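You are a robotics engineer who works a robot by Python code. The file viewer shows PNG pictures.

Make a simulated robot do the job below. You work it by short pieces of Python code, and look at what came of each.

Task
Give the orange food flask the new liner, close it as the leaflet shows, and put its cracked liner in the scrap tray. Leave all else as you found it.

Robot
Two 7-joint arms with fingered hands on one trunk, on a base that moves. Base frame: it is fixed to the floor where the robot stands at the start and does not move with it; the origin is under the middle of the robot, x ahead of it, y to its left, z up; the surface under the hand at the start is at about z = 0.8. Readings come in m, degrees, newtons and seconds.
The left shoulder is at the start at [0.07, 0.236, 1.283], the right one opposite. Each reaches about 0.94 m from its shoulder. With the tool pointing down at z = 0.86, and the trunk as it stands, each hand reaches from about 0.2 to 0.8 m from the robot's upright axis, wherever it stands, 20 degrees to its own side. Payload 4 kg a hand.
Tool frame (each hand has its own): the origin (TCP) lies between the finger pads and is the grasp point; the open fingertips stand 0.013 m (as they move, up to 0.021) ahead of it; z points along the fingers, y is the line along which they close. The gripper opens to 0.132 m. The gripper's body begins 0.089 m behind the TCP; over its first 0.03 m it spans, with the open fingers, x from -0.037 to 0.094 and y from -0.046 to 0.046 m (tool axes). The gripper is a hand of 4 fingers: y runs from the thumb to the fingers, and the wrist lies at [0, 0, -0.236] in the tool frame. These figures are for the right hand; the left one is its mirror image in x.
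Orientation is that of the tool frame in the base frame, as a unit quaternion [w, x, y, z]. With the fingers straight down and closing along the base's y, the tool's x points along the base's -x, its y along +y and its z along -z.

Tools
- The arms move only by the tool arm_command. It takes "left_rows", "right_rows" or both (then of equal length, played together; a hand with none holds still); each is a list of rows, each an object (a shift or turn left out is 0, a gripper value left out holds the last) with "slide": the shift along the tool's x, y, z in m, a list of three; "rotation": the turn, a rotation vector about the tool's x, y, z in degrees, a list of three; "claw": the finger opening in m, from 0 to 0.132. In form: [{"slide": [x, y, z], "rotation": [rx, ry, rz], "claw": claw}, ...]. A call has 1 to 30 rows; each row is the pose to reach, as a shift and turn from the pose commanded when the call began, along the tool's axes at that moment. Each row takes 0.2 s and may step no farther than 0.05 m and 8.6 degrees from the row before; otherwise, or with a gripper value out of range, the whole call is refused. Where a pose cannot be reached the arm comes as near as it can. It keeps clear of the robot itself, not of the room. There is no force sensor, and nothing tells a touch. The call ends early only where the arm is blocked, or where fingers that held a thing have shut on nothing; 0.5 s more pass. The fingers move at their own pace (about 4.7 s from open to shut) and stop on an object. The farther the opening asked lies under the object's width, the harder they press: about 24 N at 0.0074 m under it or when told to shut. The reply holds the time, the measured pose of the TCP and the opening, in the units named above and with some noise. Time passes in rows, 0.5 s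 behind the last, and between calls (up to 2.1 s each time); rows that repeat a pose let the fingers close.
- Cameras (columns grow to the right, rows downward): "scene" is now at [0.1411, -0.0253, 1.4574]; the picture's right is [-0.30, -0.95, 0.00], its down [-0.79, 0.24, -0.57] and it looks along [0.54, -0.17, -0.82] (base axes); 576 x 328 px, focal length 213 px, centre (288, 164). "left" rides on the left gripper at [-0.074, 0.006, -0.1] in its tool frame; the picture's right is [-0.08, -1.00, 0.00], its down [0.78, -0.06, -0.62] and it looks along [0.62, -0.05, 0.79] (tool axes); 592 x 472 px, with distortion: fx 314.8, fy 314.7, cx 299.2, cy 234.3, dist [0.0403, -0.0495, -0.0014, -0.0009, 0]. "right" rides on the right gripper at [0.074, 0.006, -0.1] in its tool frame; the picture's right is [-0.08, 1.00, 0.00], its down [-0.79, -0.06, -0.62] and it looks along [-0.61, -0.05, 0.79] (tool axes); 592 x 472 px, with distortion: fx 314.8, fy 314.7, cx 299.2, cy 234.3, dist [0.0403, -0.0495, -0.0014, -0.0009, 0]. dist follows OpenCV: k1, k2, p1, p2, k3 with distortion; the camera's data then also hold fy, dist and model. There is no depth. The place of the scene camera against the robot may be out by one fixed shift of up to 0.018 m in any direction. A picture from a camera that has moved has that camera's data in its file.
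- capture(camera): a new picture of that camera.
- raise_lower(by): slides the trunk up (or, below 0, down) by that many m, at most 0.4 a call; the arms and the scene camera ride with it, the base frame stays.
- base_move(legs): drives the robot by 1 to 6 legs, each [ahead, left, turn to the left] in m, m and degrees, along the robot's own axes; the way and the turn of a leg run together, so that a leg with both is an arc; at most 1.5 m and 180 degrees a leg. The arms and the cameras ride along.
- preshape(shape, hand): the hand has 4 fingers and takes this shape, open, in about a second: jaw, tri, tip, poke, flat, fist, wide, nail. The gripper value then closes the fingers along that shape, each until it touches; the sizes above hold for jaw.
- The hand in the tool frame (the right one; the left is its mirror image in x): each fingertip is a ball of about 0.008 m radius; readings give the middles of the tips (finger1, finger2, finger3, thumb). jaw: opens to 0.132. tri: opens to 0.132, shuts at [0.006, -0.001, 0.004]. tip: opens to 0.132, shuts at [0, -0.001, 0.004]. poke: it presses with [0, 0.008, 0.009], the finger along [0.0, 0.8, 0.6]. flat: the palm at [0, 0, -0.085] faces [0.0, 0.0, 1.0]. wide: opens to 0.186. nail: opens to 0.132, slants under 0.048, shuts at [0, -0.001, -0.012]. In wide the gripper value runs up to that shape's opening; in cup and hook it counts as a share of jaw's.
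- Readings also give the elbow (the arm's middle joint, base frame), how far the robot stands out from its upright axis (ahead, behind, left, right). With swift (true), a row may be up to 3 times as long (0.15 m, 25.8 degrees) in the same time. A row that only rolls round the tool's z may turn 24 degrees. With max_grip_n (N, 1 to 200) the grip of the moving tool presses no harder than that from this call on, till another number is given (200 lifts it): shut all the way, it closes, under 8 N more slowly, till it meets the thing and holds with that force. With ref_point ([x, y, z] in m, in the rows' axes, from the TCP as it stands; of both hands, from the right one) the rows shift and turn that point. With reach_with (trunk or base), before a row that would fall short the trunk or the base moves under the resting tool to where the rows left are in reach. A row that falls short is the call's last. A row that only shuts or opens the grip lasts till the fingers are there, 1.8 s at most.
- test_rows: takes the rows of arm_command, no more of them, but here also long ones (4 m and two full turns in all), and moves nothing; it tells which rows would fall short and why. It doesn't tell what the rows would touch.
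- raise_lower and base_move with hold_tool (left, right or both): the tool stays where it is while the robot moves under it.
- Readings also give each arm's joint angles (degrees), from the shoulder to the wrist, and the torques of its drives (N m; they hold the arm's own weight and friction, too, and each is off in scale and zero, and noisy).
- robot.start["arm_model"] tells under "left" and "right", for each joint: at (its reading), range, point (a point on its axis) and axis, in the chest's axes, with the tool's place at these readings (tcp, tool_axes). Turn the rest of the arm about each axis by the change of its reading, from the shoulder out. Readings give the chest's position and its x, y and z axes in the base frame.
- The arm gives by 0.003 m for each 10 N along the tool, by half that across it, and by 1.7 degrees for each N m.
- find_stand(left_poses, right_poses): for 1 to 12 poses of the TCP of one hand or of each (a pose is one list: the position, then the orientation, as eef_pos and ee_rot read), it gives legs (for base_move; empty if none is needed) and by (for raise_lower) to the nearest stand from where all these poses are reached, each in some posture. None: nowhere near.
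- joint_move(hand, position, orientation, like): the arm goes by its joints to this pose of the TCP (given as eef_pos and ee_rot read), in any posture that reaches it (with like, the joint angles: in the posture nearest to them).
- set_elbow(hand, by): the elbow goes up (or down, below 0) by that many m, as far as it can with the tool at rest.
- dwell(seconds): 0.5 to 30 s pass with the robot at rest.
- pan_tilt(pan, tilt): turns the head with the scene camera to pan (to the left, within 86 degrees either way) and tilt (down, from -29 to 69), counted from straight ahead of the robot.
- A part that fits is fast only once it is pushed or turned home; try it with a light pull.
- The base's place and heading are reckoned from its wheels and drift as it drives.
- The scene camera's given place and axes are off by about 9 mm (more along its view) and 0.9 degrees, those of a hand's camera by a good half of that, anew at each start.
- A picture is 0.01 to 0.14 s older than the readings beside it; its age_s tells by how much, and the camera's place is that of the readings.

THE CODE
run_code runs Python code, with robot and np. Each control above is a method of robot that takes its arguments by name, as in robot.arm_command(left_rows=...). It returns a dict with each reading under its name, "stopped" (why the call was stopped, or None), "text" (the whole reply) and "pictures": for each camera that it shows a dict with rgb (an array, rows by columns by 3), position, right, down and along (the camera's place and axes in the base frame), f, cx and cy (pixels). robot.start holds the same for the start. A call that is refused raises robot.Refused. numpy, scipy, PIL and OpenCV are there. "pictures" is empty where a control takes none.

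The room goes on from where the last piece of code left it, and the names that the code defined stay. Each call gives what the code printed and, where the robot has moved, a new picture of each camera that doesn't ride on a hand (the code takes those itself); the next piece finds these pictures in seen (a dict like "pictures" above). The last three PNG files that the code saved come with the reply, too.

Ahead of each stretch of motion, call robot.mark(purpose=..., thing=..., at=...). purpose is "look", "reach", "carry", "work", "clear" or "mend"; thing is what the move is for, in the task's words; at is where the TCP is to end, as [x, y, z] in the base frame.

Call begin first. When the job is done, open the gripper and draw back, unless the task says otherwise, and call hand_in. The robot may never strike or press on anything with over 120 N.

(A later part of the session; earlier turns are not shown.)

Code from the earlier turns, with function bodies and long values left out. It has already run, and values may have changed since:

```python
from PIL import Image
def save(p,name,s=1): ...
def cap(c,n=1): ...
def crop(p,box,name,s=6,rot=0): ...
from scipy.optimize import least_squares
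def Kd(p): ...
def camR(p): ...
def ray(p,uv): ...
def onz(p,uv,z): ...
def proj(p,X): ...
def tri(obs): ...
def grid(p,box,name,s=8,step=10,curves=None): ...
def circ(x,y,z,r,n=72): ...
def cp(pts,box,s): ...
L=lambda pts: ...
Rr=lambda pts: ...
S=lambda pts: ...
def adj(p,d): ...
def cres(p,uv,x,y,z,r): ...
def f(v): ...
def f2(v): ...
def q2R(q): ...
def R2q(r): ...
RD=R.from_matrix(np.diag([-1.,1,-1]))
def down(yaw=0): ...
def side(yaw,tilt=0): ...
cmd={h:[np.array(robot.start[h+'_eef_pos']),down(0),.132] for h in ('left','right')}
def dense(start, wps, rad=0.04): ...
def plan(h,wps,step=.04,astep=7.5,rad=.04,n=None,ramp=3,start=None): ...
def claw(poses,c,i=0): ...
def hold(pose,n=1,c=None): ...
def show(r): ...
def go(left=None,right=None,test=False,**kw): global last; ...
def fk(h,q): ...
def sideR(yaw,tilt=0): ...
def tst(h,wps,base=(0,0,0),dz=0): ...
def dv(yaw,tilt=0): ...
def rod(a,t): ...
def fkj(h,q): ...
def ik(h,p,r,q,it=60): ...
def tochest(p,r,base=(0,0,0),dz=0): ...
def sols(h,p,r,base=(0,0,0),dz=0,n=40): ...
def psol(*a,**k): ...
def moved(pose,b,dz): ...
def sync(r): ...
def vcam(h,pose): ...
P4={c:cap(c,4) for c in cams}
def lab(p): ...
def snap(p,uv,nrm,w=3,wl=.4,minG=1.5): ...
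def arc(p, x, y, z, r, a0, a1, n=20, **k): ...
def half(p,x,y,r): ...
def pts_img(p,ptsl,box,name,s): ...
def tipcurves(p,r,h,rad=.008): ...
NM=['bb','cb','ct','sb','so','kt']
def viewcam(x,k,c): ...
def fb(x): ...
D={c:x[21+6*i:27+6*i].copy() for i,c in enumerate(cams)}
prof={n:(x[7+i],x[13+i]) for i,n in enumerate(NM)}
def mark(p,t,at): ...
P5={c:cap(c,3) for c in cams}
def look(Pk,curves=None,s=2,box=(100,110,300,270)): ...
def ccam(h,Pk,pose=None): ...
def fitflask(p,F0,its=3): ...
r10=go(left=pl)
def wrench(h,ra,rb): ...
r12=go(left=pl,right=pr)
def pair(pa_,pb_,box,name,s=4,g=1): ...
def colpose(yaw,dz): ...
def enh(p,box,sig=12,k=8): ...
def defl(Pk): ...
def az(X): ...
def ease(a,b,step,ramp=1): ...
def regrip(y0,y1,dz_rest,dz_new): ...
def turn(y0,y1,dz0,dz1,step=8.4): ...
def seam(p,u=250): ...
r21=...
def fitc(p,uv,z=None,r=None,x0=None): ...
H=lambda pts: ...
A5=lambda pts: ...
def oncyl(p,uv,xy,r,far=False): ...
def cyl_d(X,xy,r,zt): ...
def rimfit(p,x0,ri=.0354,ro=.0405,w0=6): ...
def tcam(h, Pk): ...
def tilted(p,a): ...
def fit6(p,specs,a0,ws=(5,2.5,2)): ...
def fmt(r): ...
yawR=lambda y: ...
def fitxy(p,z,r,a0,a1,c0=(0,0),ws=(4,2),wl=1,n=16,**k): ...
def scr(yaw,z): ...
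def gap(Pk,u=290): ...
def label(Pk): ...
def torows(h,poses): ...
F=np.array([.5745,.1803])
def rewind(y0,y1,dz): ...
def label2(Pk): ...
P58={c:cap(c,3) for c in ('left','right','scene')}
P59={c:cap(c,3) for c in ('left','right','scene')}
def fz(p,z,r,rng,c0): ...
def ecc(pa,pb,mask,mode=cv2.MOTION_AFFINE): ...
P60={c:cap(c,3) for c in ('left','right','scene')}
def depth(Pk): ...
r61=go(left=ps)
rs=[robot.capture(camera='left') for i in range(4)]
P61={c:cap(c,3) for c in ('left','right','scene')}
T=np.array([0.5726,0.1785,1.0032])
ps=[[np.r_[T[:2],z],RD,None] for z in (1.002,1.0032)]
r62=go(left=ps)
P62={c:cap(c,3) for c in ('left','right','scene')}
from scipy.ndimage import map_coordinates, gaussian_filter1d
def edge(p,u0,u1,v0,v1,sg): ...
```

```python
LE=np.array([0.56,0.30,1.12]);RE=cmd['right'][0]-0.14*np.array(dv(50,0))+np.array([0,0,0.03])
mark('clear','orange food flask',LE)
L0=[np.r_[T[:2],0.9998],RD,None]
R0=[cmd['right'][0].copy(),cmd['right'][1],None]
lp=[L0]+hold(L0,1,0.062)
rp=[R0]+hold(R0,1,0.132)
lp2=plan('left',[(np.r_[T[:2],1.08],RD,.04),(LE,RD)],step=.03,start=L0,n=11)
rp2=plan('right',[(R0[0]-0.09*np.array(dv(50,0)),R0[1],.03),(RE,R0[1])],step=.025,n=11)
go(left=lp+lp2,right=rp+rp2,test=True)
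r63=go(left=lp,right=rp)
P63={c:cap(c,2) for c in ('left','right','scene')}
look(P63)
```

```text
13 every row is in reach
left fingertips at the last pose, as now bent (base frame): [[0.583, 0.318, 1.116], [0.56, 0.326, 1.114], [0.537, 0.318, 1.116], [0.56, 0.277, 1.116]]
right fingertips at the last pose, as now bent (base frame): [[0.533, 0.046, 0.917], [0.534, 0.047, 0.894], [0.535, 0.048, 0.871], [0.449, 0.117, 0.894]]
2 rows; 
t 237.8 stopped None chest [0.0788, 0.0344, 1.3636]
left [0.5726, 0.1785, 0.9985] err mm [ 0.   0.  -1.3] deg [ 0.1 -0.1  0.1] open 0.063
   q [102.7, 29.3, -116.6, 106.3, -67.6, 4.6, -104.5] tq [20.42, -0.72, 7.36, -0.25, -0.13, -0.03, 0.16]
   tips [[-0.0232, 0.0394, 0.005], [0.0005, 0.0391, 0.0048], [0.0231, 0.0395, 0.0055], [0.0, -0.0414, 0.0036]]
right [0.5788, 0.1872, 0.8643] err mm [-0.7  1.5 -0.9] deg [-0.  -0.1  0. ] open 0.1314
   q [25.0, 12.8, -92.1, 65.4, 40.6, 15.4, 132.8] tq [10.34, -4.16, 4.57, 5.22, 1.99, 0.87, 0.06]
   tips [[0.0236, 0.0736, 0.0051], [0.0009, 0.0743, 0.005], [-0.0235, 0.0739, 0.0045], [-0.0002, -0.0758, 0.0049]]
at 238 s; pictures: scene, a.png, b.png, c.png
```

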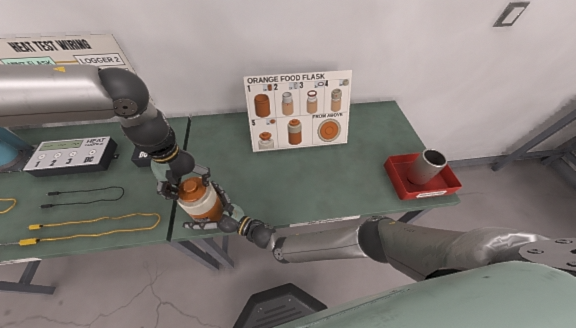

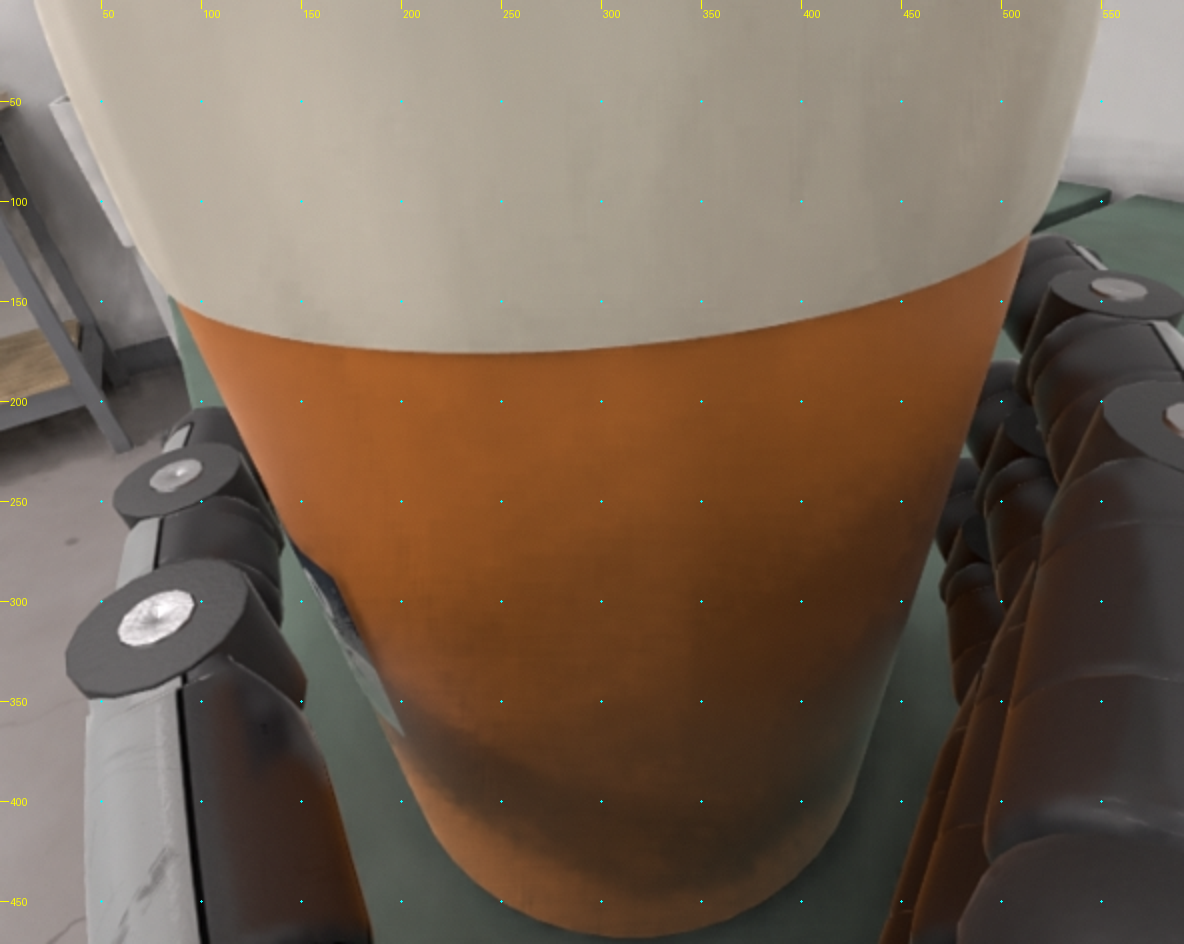

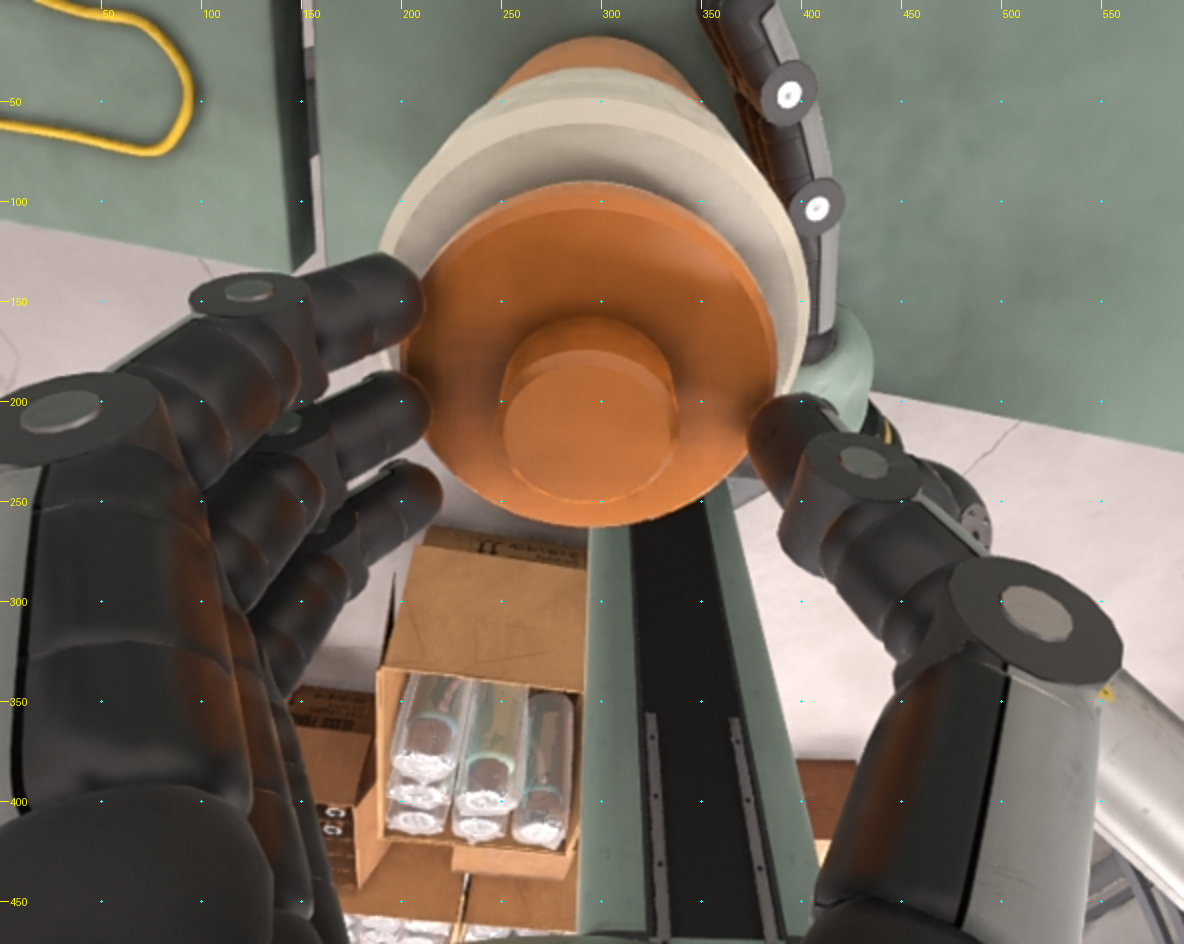

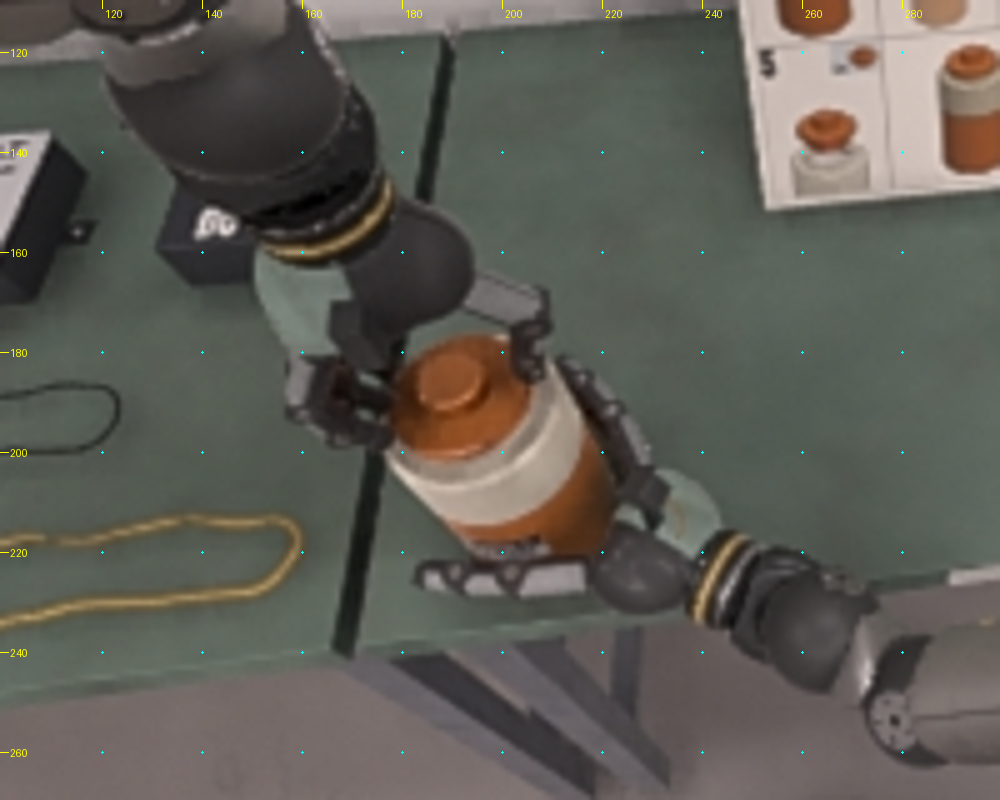

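```python
mark('clear','orange food flask',LE)
r64=go(left=lp2,right=rp2)
P64={c:cap(c,3) for c in ('left','right','scene')}
look(P64,[circ(*F,*prof[k]) for k in NM])
Image.fromarray(np.concatenate([robot.start['pictures']['scene']['rgb'],P64['scene']['rgb']],0)).resize((1440,1640),Image.BICUBIC).save('c.png')
```

```text
11 rows; 
t 240.5 stopped None chest [0.0775, 0.0353, 1.3615]
left [0.5598, 0.2991, 1.1196] err mm [-0.2 -0.9 -0.4] deg [ 0.1 -0.1  0.1] open 0.0626
   q [125.6, 46.2, -124.6, 114.6, -73.2, 18.1, -116.2] tq [17.13, -5.35, 7.62, -2.28, -0.16, -0.16, 0.21]
   tips [[-0.0232, 0.0394, 0.005], [-0.0015, 0.0383, 0.0044], [0.0231, 0.0395, 0.0055], [0.0, -0.0414, 0.0036]]
right [0.4885, 0.0786, 0.893] err mm [-1.   0.2 -2.2] deg [-0.  -0.2 -0.1] open 0.1314
   q [21.1, 34.3, -98.2, 91.9, 47.4, 14.2, 126.1] tq [6.28, 3.35, 4.16, 5.1, 1.87, 1.11, -0.01]
   tips [[0.0236, 0.0736, 0.0051], [0.0009, 0.0743, 0.005], [-0.0235, 0.0739, 0.0045], [-0.0002, -0.0758, 0.0049]]
at 240 s; pictures: scene, a.png, b.png, c.png
```

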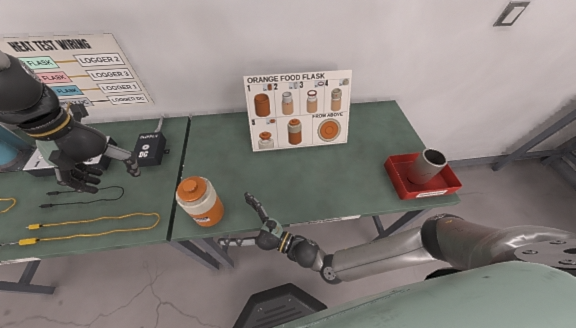

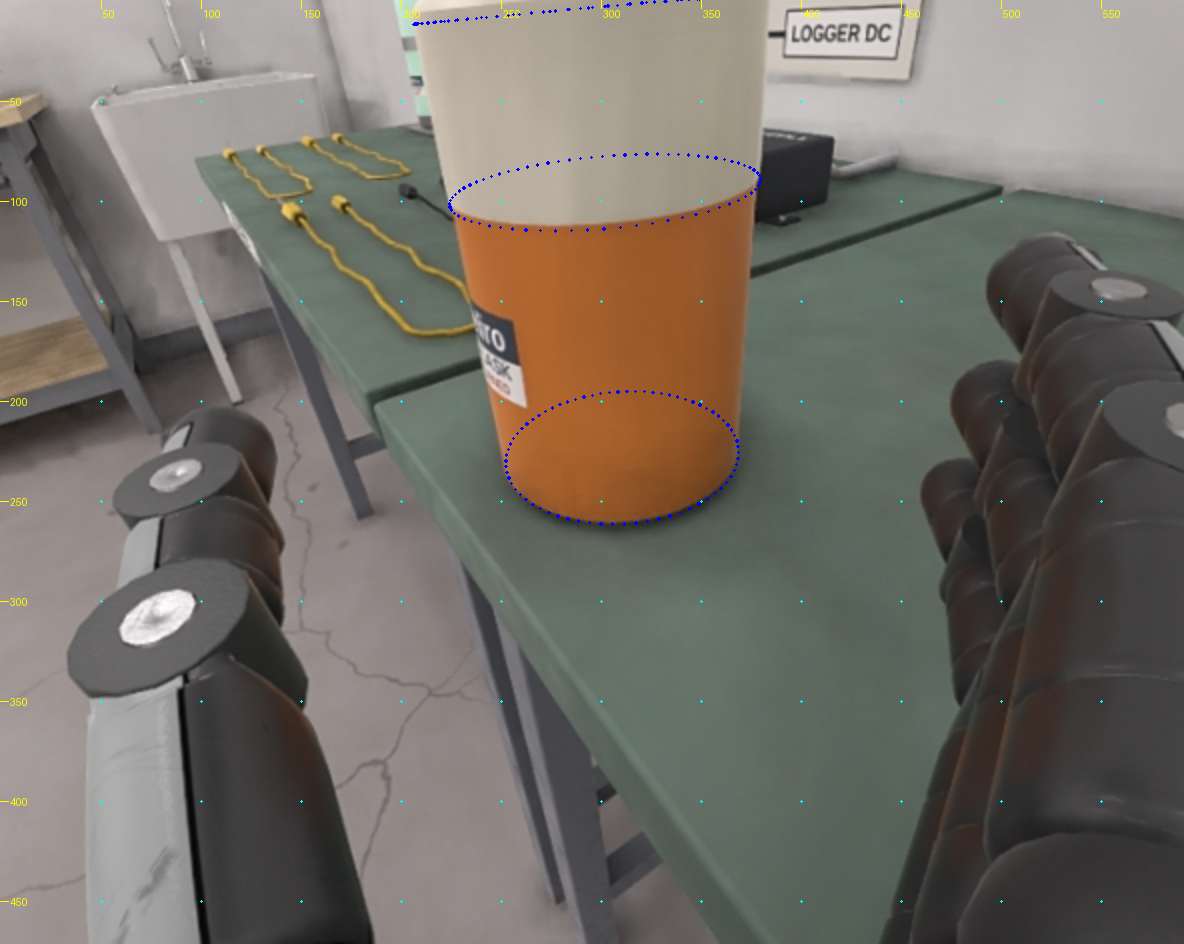

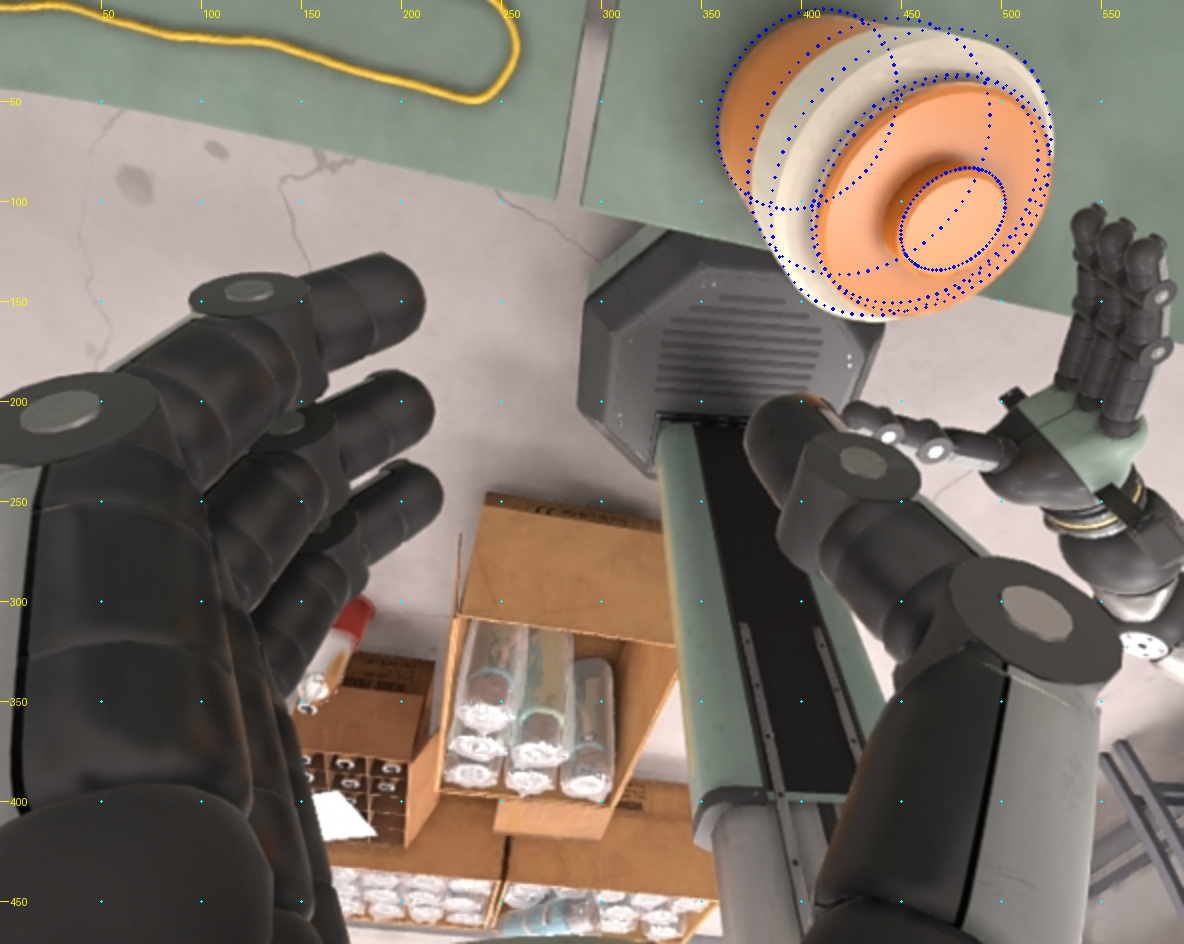

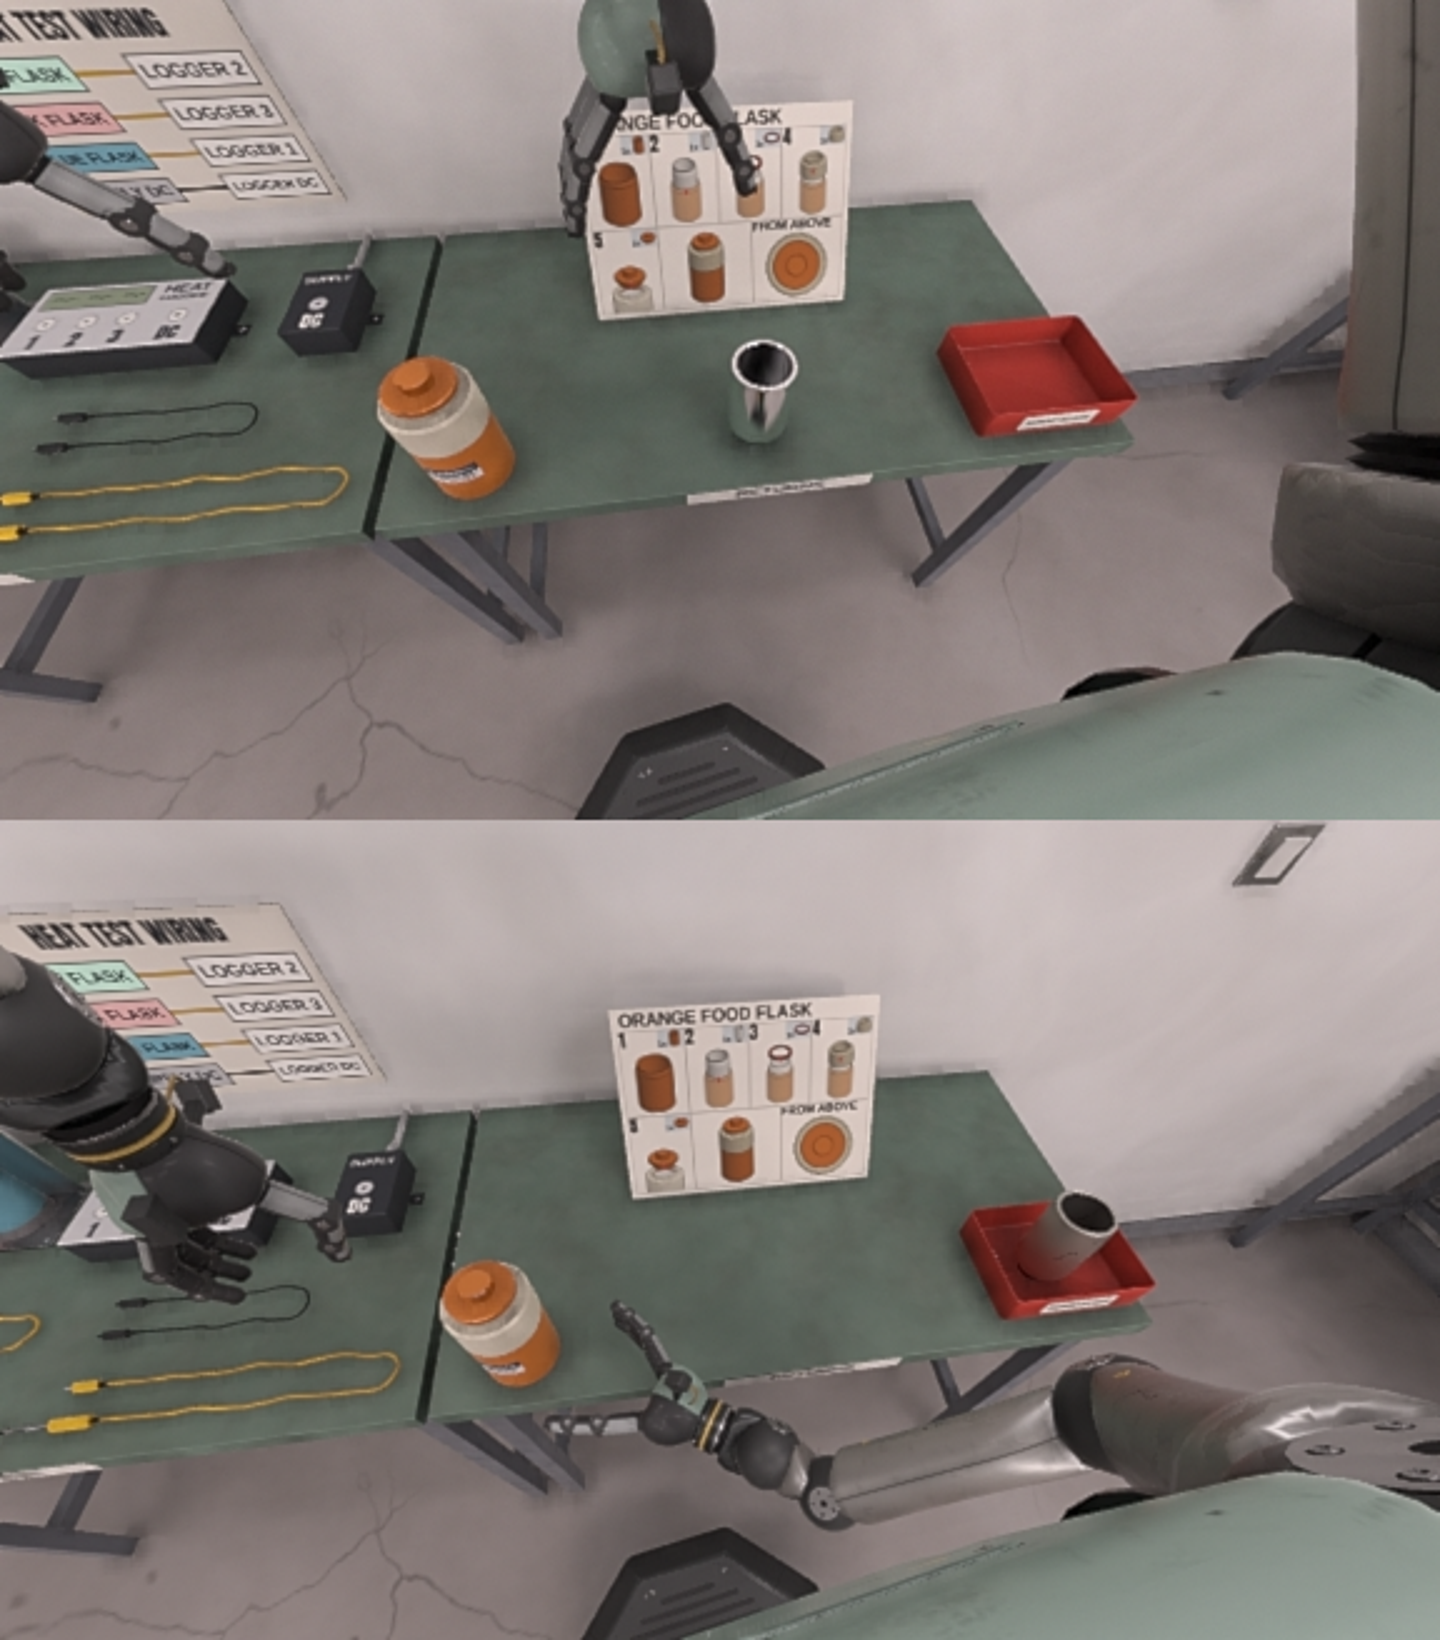

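```python
def heights(p,keys,rng=(-70,70)):
    c=fitxy(p,*prof['bb'],-75,75,F,ws=(6,3,2))
    cc=c[0]/1e3;out={'c':c}
    for k in keys:
        z=prof[k][0]
        for w in (6,3,2):
            uv=arc(p,*cc,z,prof[k][1],*rng,24,w=w,wl=1)
            s=least_squares(lambda a:cres(p,uv,cc[0],cc[1],a[0],prof[k][1]),[z],loss='cauchy',f_scale=.5,x_scale=.001);z=s.x[0]
        out[k]=(round(z*1e3,2),len(uv),np.median(abs(s.fun)).round(2))
    return out
for nm in ('P1','P2','P3','P4','P5','P63','P64'):
    Pk=globals().get(nm)
    if not isinstance(Pk,dict) or 'right' not in Pk: continue
    try: print(nm,np.round(Pk['right']['position'],3),heights(adj(Pk['right'],D['right']),['cb'],(-50,50)))
    except Exception as e: print(nm,'err',e)
for nm in ('P4','P63','P64'):
    try: print(nm,fitflask(adj(globals()[nm]['left'],D['left']),F))
    except Exception as e: print(nm,'err',e)
pair(P4['scene'],P64['scene'],(160,160,240,240),'a.png',8)
pair(P4['scene'],P64['scene'],(370,130,480,215),'b.png',6)
```

```text
P1 [ 0.553 -0.055  1.285] {'c': (array([573.5, 182.4]), 7, np.float64(0.04)), 'cb': (np.float64(912.79), 10, np.float64(0.0))}
P2 [ 0.553 -0.056  1.366] {'c': (array([575. , 180.9]), 6, np.float64(0.06)), 'cb': (np.float64(913.57), 9, np.float64(0.01))}
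P3 err OpenCV(4.12.0) /io/opencv/modules/calib3d/src/undistort.dispatch.cpp:347: error: (-215:Assertion failed) CV_IS_MAT(_src) && CV_IS_MAT(_dst) && (_src->rows == 1 || _src->cols == 1) && (_dst->rows == 1 || _dst->cols == 1) && _src->cols + _src->rows - 1 == _dst->rows + _dst->cols - 1 && (CV_MAT_TYPE(_src->type) == CV_32FC2 || CV_MAT_TYPE(_src->type) == CV_64FC2) && (CV_MAT_TYPE(_dst->type) == CV_32FC2 || CV_MAT_TYPE(_dst->type) == CV_64FC2) in function 'cvUndistortPointsInternal'

P4 [0.445 0.023 0.956] {'c': (array([573.3, 180.6]), 16, np.float64(0.19)), 'cb': (np.float64(911.35), 24, np.float64(0.1))}
P5 [0.516 0.103 0.948] {'c': (array([573.3, 182.3]), 14, np.float64(0.1)), 'cb': (np.float64(913.01), 24, np.float64(0.3))}
P63 [0.518 0.104 0.934] {'c': (array([573.9, 178.9]), 13, np.float64(0.08)), 'cb': (np.float64(912.27), 23, np.float64(0.29))}
P64 [ 0.428 -0.002  0.965] {'c': (array([574.7, 181.6]), 16, np.float64(0.1)), 'cb': (np.float64(913.31), 24, np.float64(0.2))}
P4 (array([0.5738, 0.1814, 0.0006]), np.float64(0.31))
P63 (array([ 0.5721,  0.1793, -0.0026]), np.float64(0.5))
P64 (array([0.5722, 0.1787, 0.0013]), np.float64(0.1))
at 240 s; pictures: a.png, b.png
```

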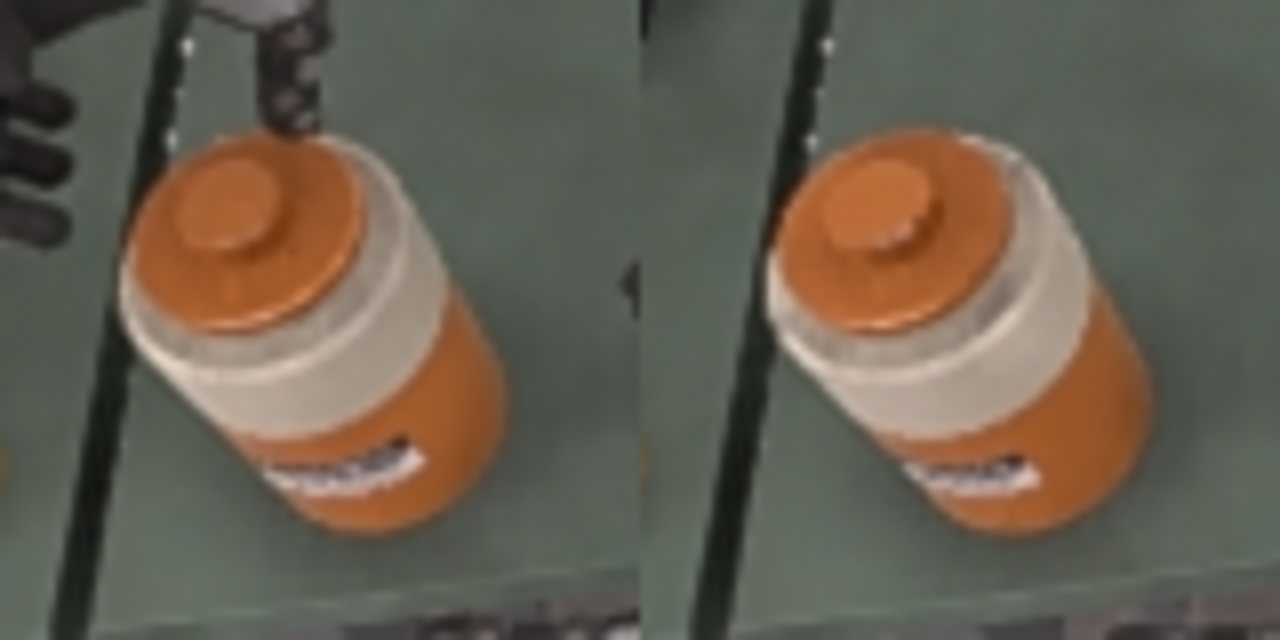

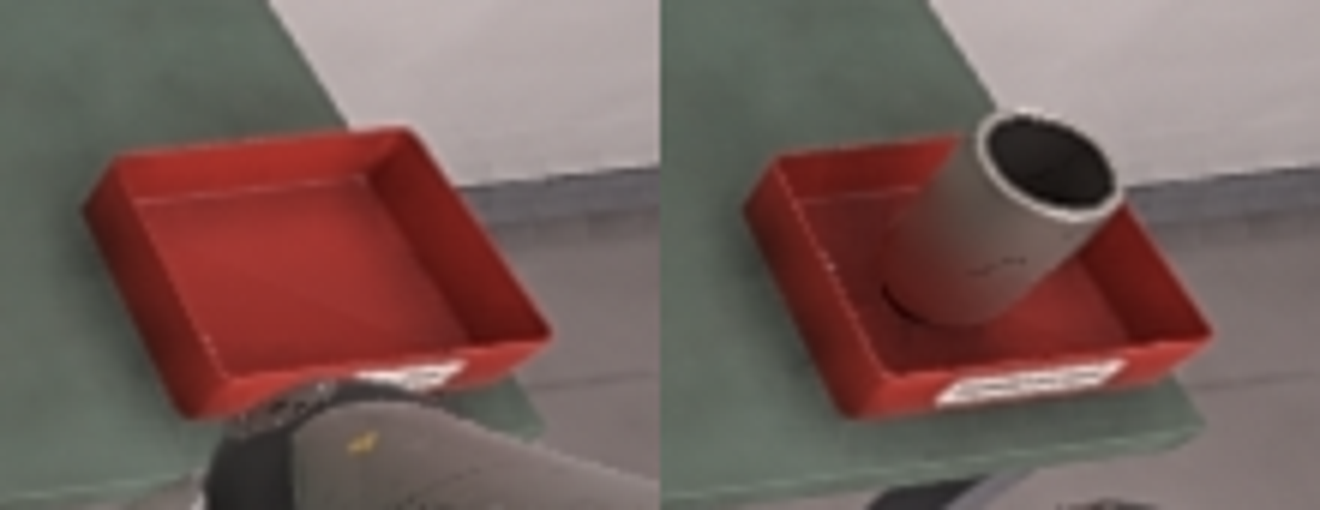

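```python
def seam(p):
    rb=prof['bb'][1];rc=prof['cb'][1]
    c=fitxy(p,*prof['bb'],-75,75,F,ws=(6,3,2))[0]/1e3
    a=np.r_[c,prof['bb'][0],0.9125]
    def sil(a,sg,zz):
        d=p['position'][:2]-a[:2];b=np.arctan2(d[1],d[0])+sg*np.arccos(rb/np.linalg.norm(d))
        return np.c_[np.full(len(zz),a[0]+rb*np.cos(b)),np.full(len(zz),a[1]+rb*np.sin(b)),zz]
    for w in (5,3,2):
        u1=arc(p,a[0],a[1],a[2],rb,-65,65,30,w=w,wl=1);u2=arc(p,a[0],a[1],a[3],rc,-55,55,30,w=w,wl=1)
        S={}
        for sg in (1,-1):
            uv=proj(p,sil(a,sg,np.linspace(.812,.905,24)));S[sg]=snap(p,uv,np.tile([1.,0],(len(uv),1)),w=w,wl=1)
        def res(a):
            r=[cres(p,u1,a[0],a[1],a[2],rb),cres(p,u2,a[0],a[1],a[3],rc)]
            for sg in (1,-1):
                L=proj(p,sil(a,sg,np.linspace(.92,.80,40)));r.append(S[sg][:,0]-np.interp(S[sg][:,1],L[:,1],L[:,0]))
            return np.concatenate(r)
        s=least_squares(res,a,loss='cauchy',f_scale=.4,x_scale=.001);a=s.x
    return (a*1e3).round(2),round((a[3]-a[2])*1e3,2),np.median(abs(s.fun)).round(2)
for nm in ('P4','P64','P5','P63'):
    print(nm,seam(adj(globals()[nm]['right'],D['right'])))
pair(P4['right'],P64['right'],(170,0,430,320),'a.png',2.8)
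```

```text
P4 (array([574.3 , 181.75, 802.3 , 910.91]), np.float64(108.62), np.float64(0.1))
P64 (array([574.19, 180.91, 804.79, 913.55]), np.float64(108.75), np.float64(0.12))
P5 (array([573.25, 182.05, 804.93, 913.18]), np.float64(108.26), np.float64(0.19))
P63 (array([573.95, 178.91, 803.84, 912.24]), np.float64(108.4), np.float64(0.19))
at 240 s; pictures: a.png
```

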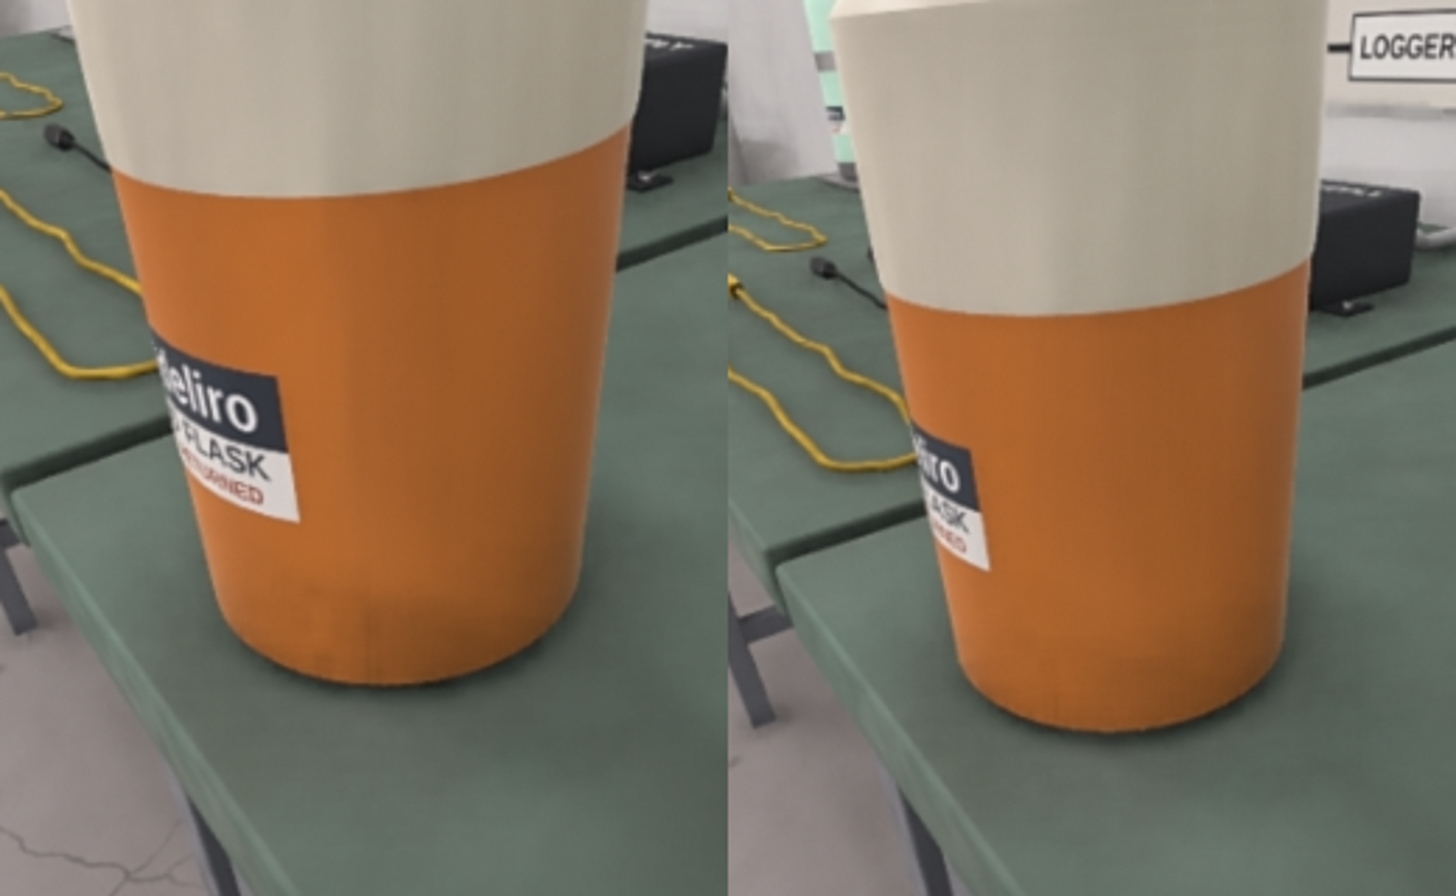

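```python
def ang(p,c,uv):
    rb=prof['bb'][1]
    s=least_squares(lambda a:proj(p,np.array([[c[0]+rb*np.cos(a[0]),c[1]+rb*np.sin(a[0]),a[1]]]))[0]-uv,[np.radians(200),.85])
    return np.degrees(s.x[0]).round(1),s.x[1].round(4)
print(ang(adj(P4['right'],D['right']),(.5743,.18175),np.array([170+299/2.8-.5,522/2.8-.5])))
print(ang(adj(P64['right'],D['right']),(.57419,.18091),np.array([170+(990-728)/2.8-.5,571/2.8-.5])))
```

```text
(np.float64(207.8), np.float64(0.8483))
(np.float64(193.2), np.float64(0.851))
at 240 s; pictures: none, as the robot has not moved
```

Request:
hand_in()

```text
Handed in.
```

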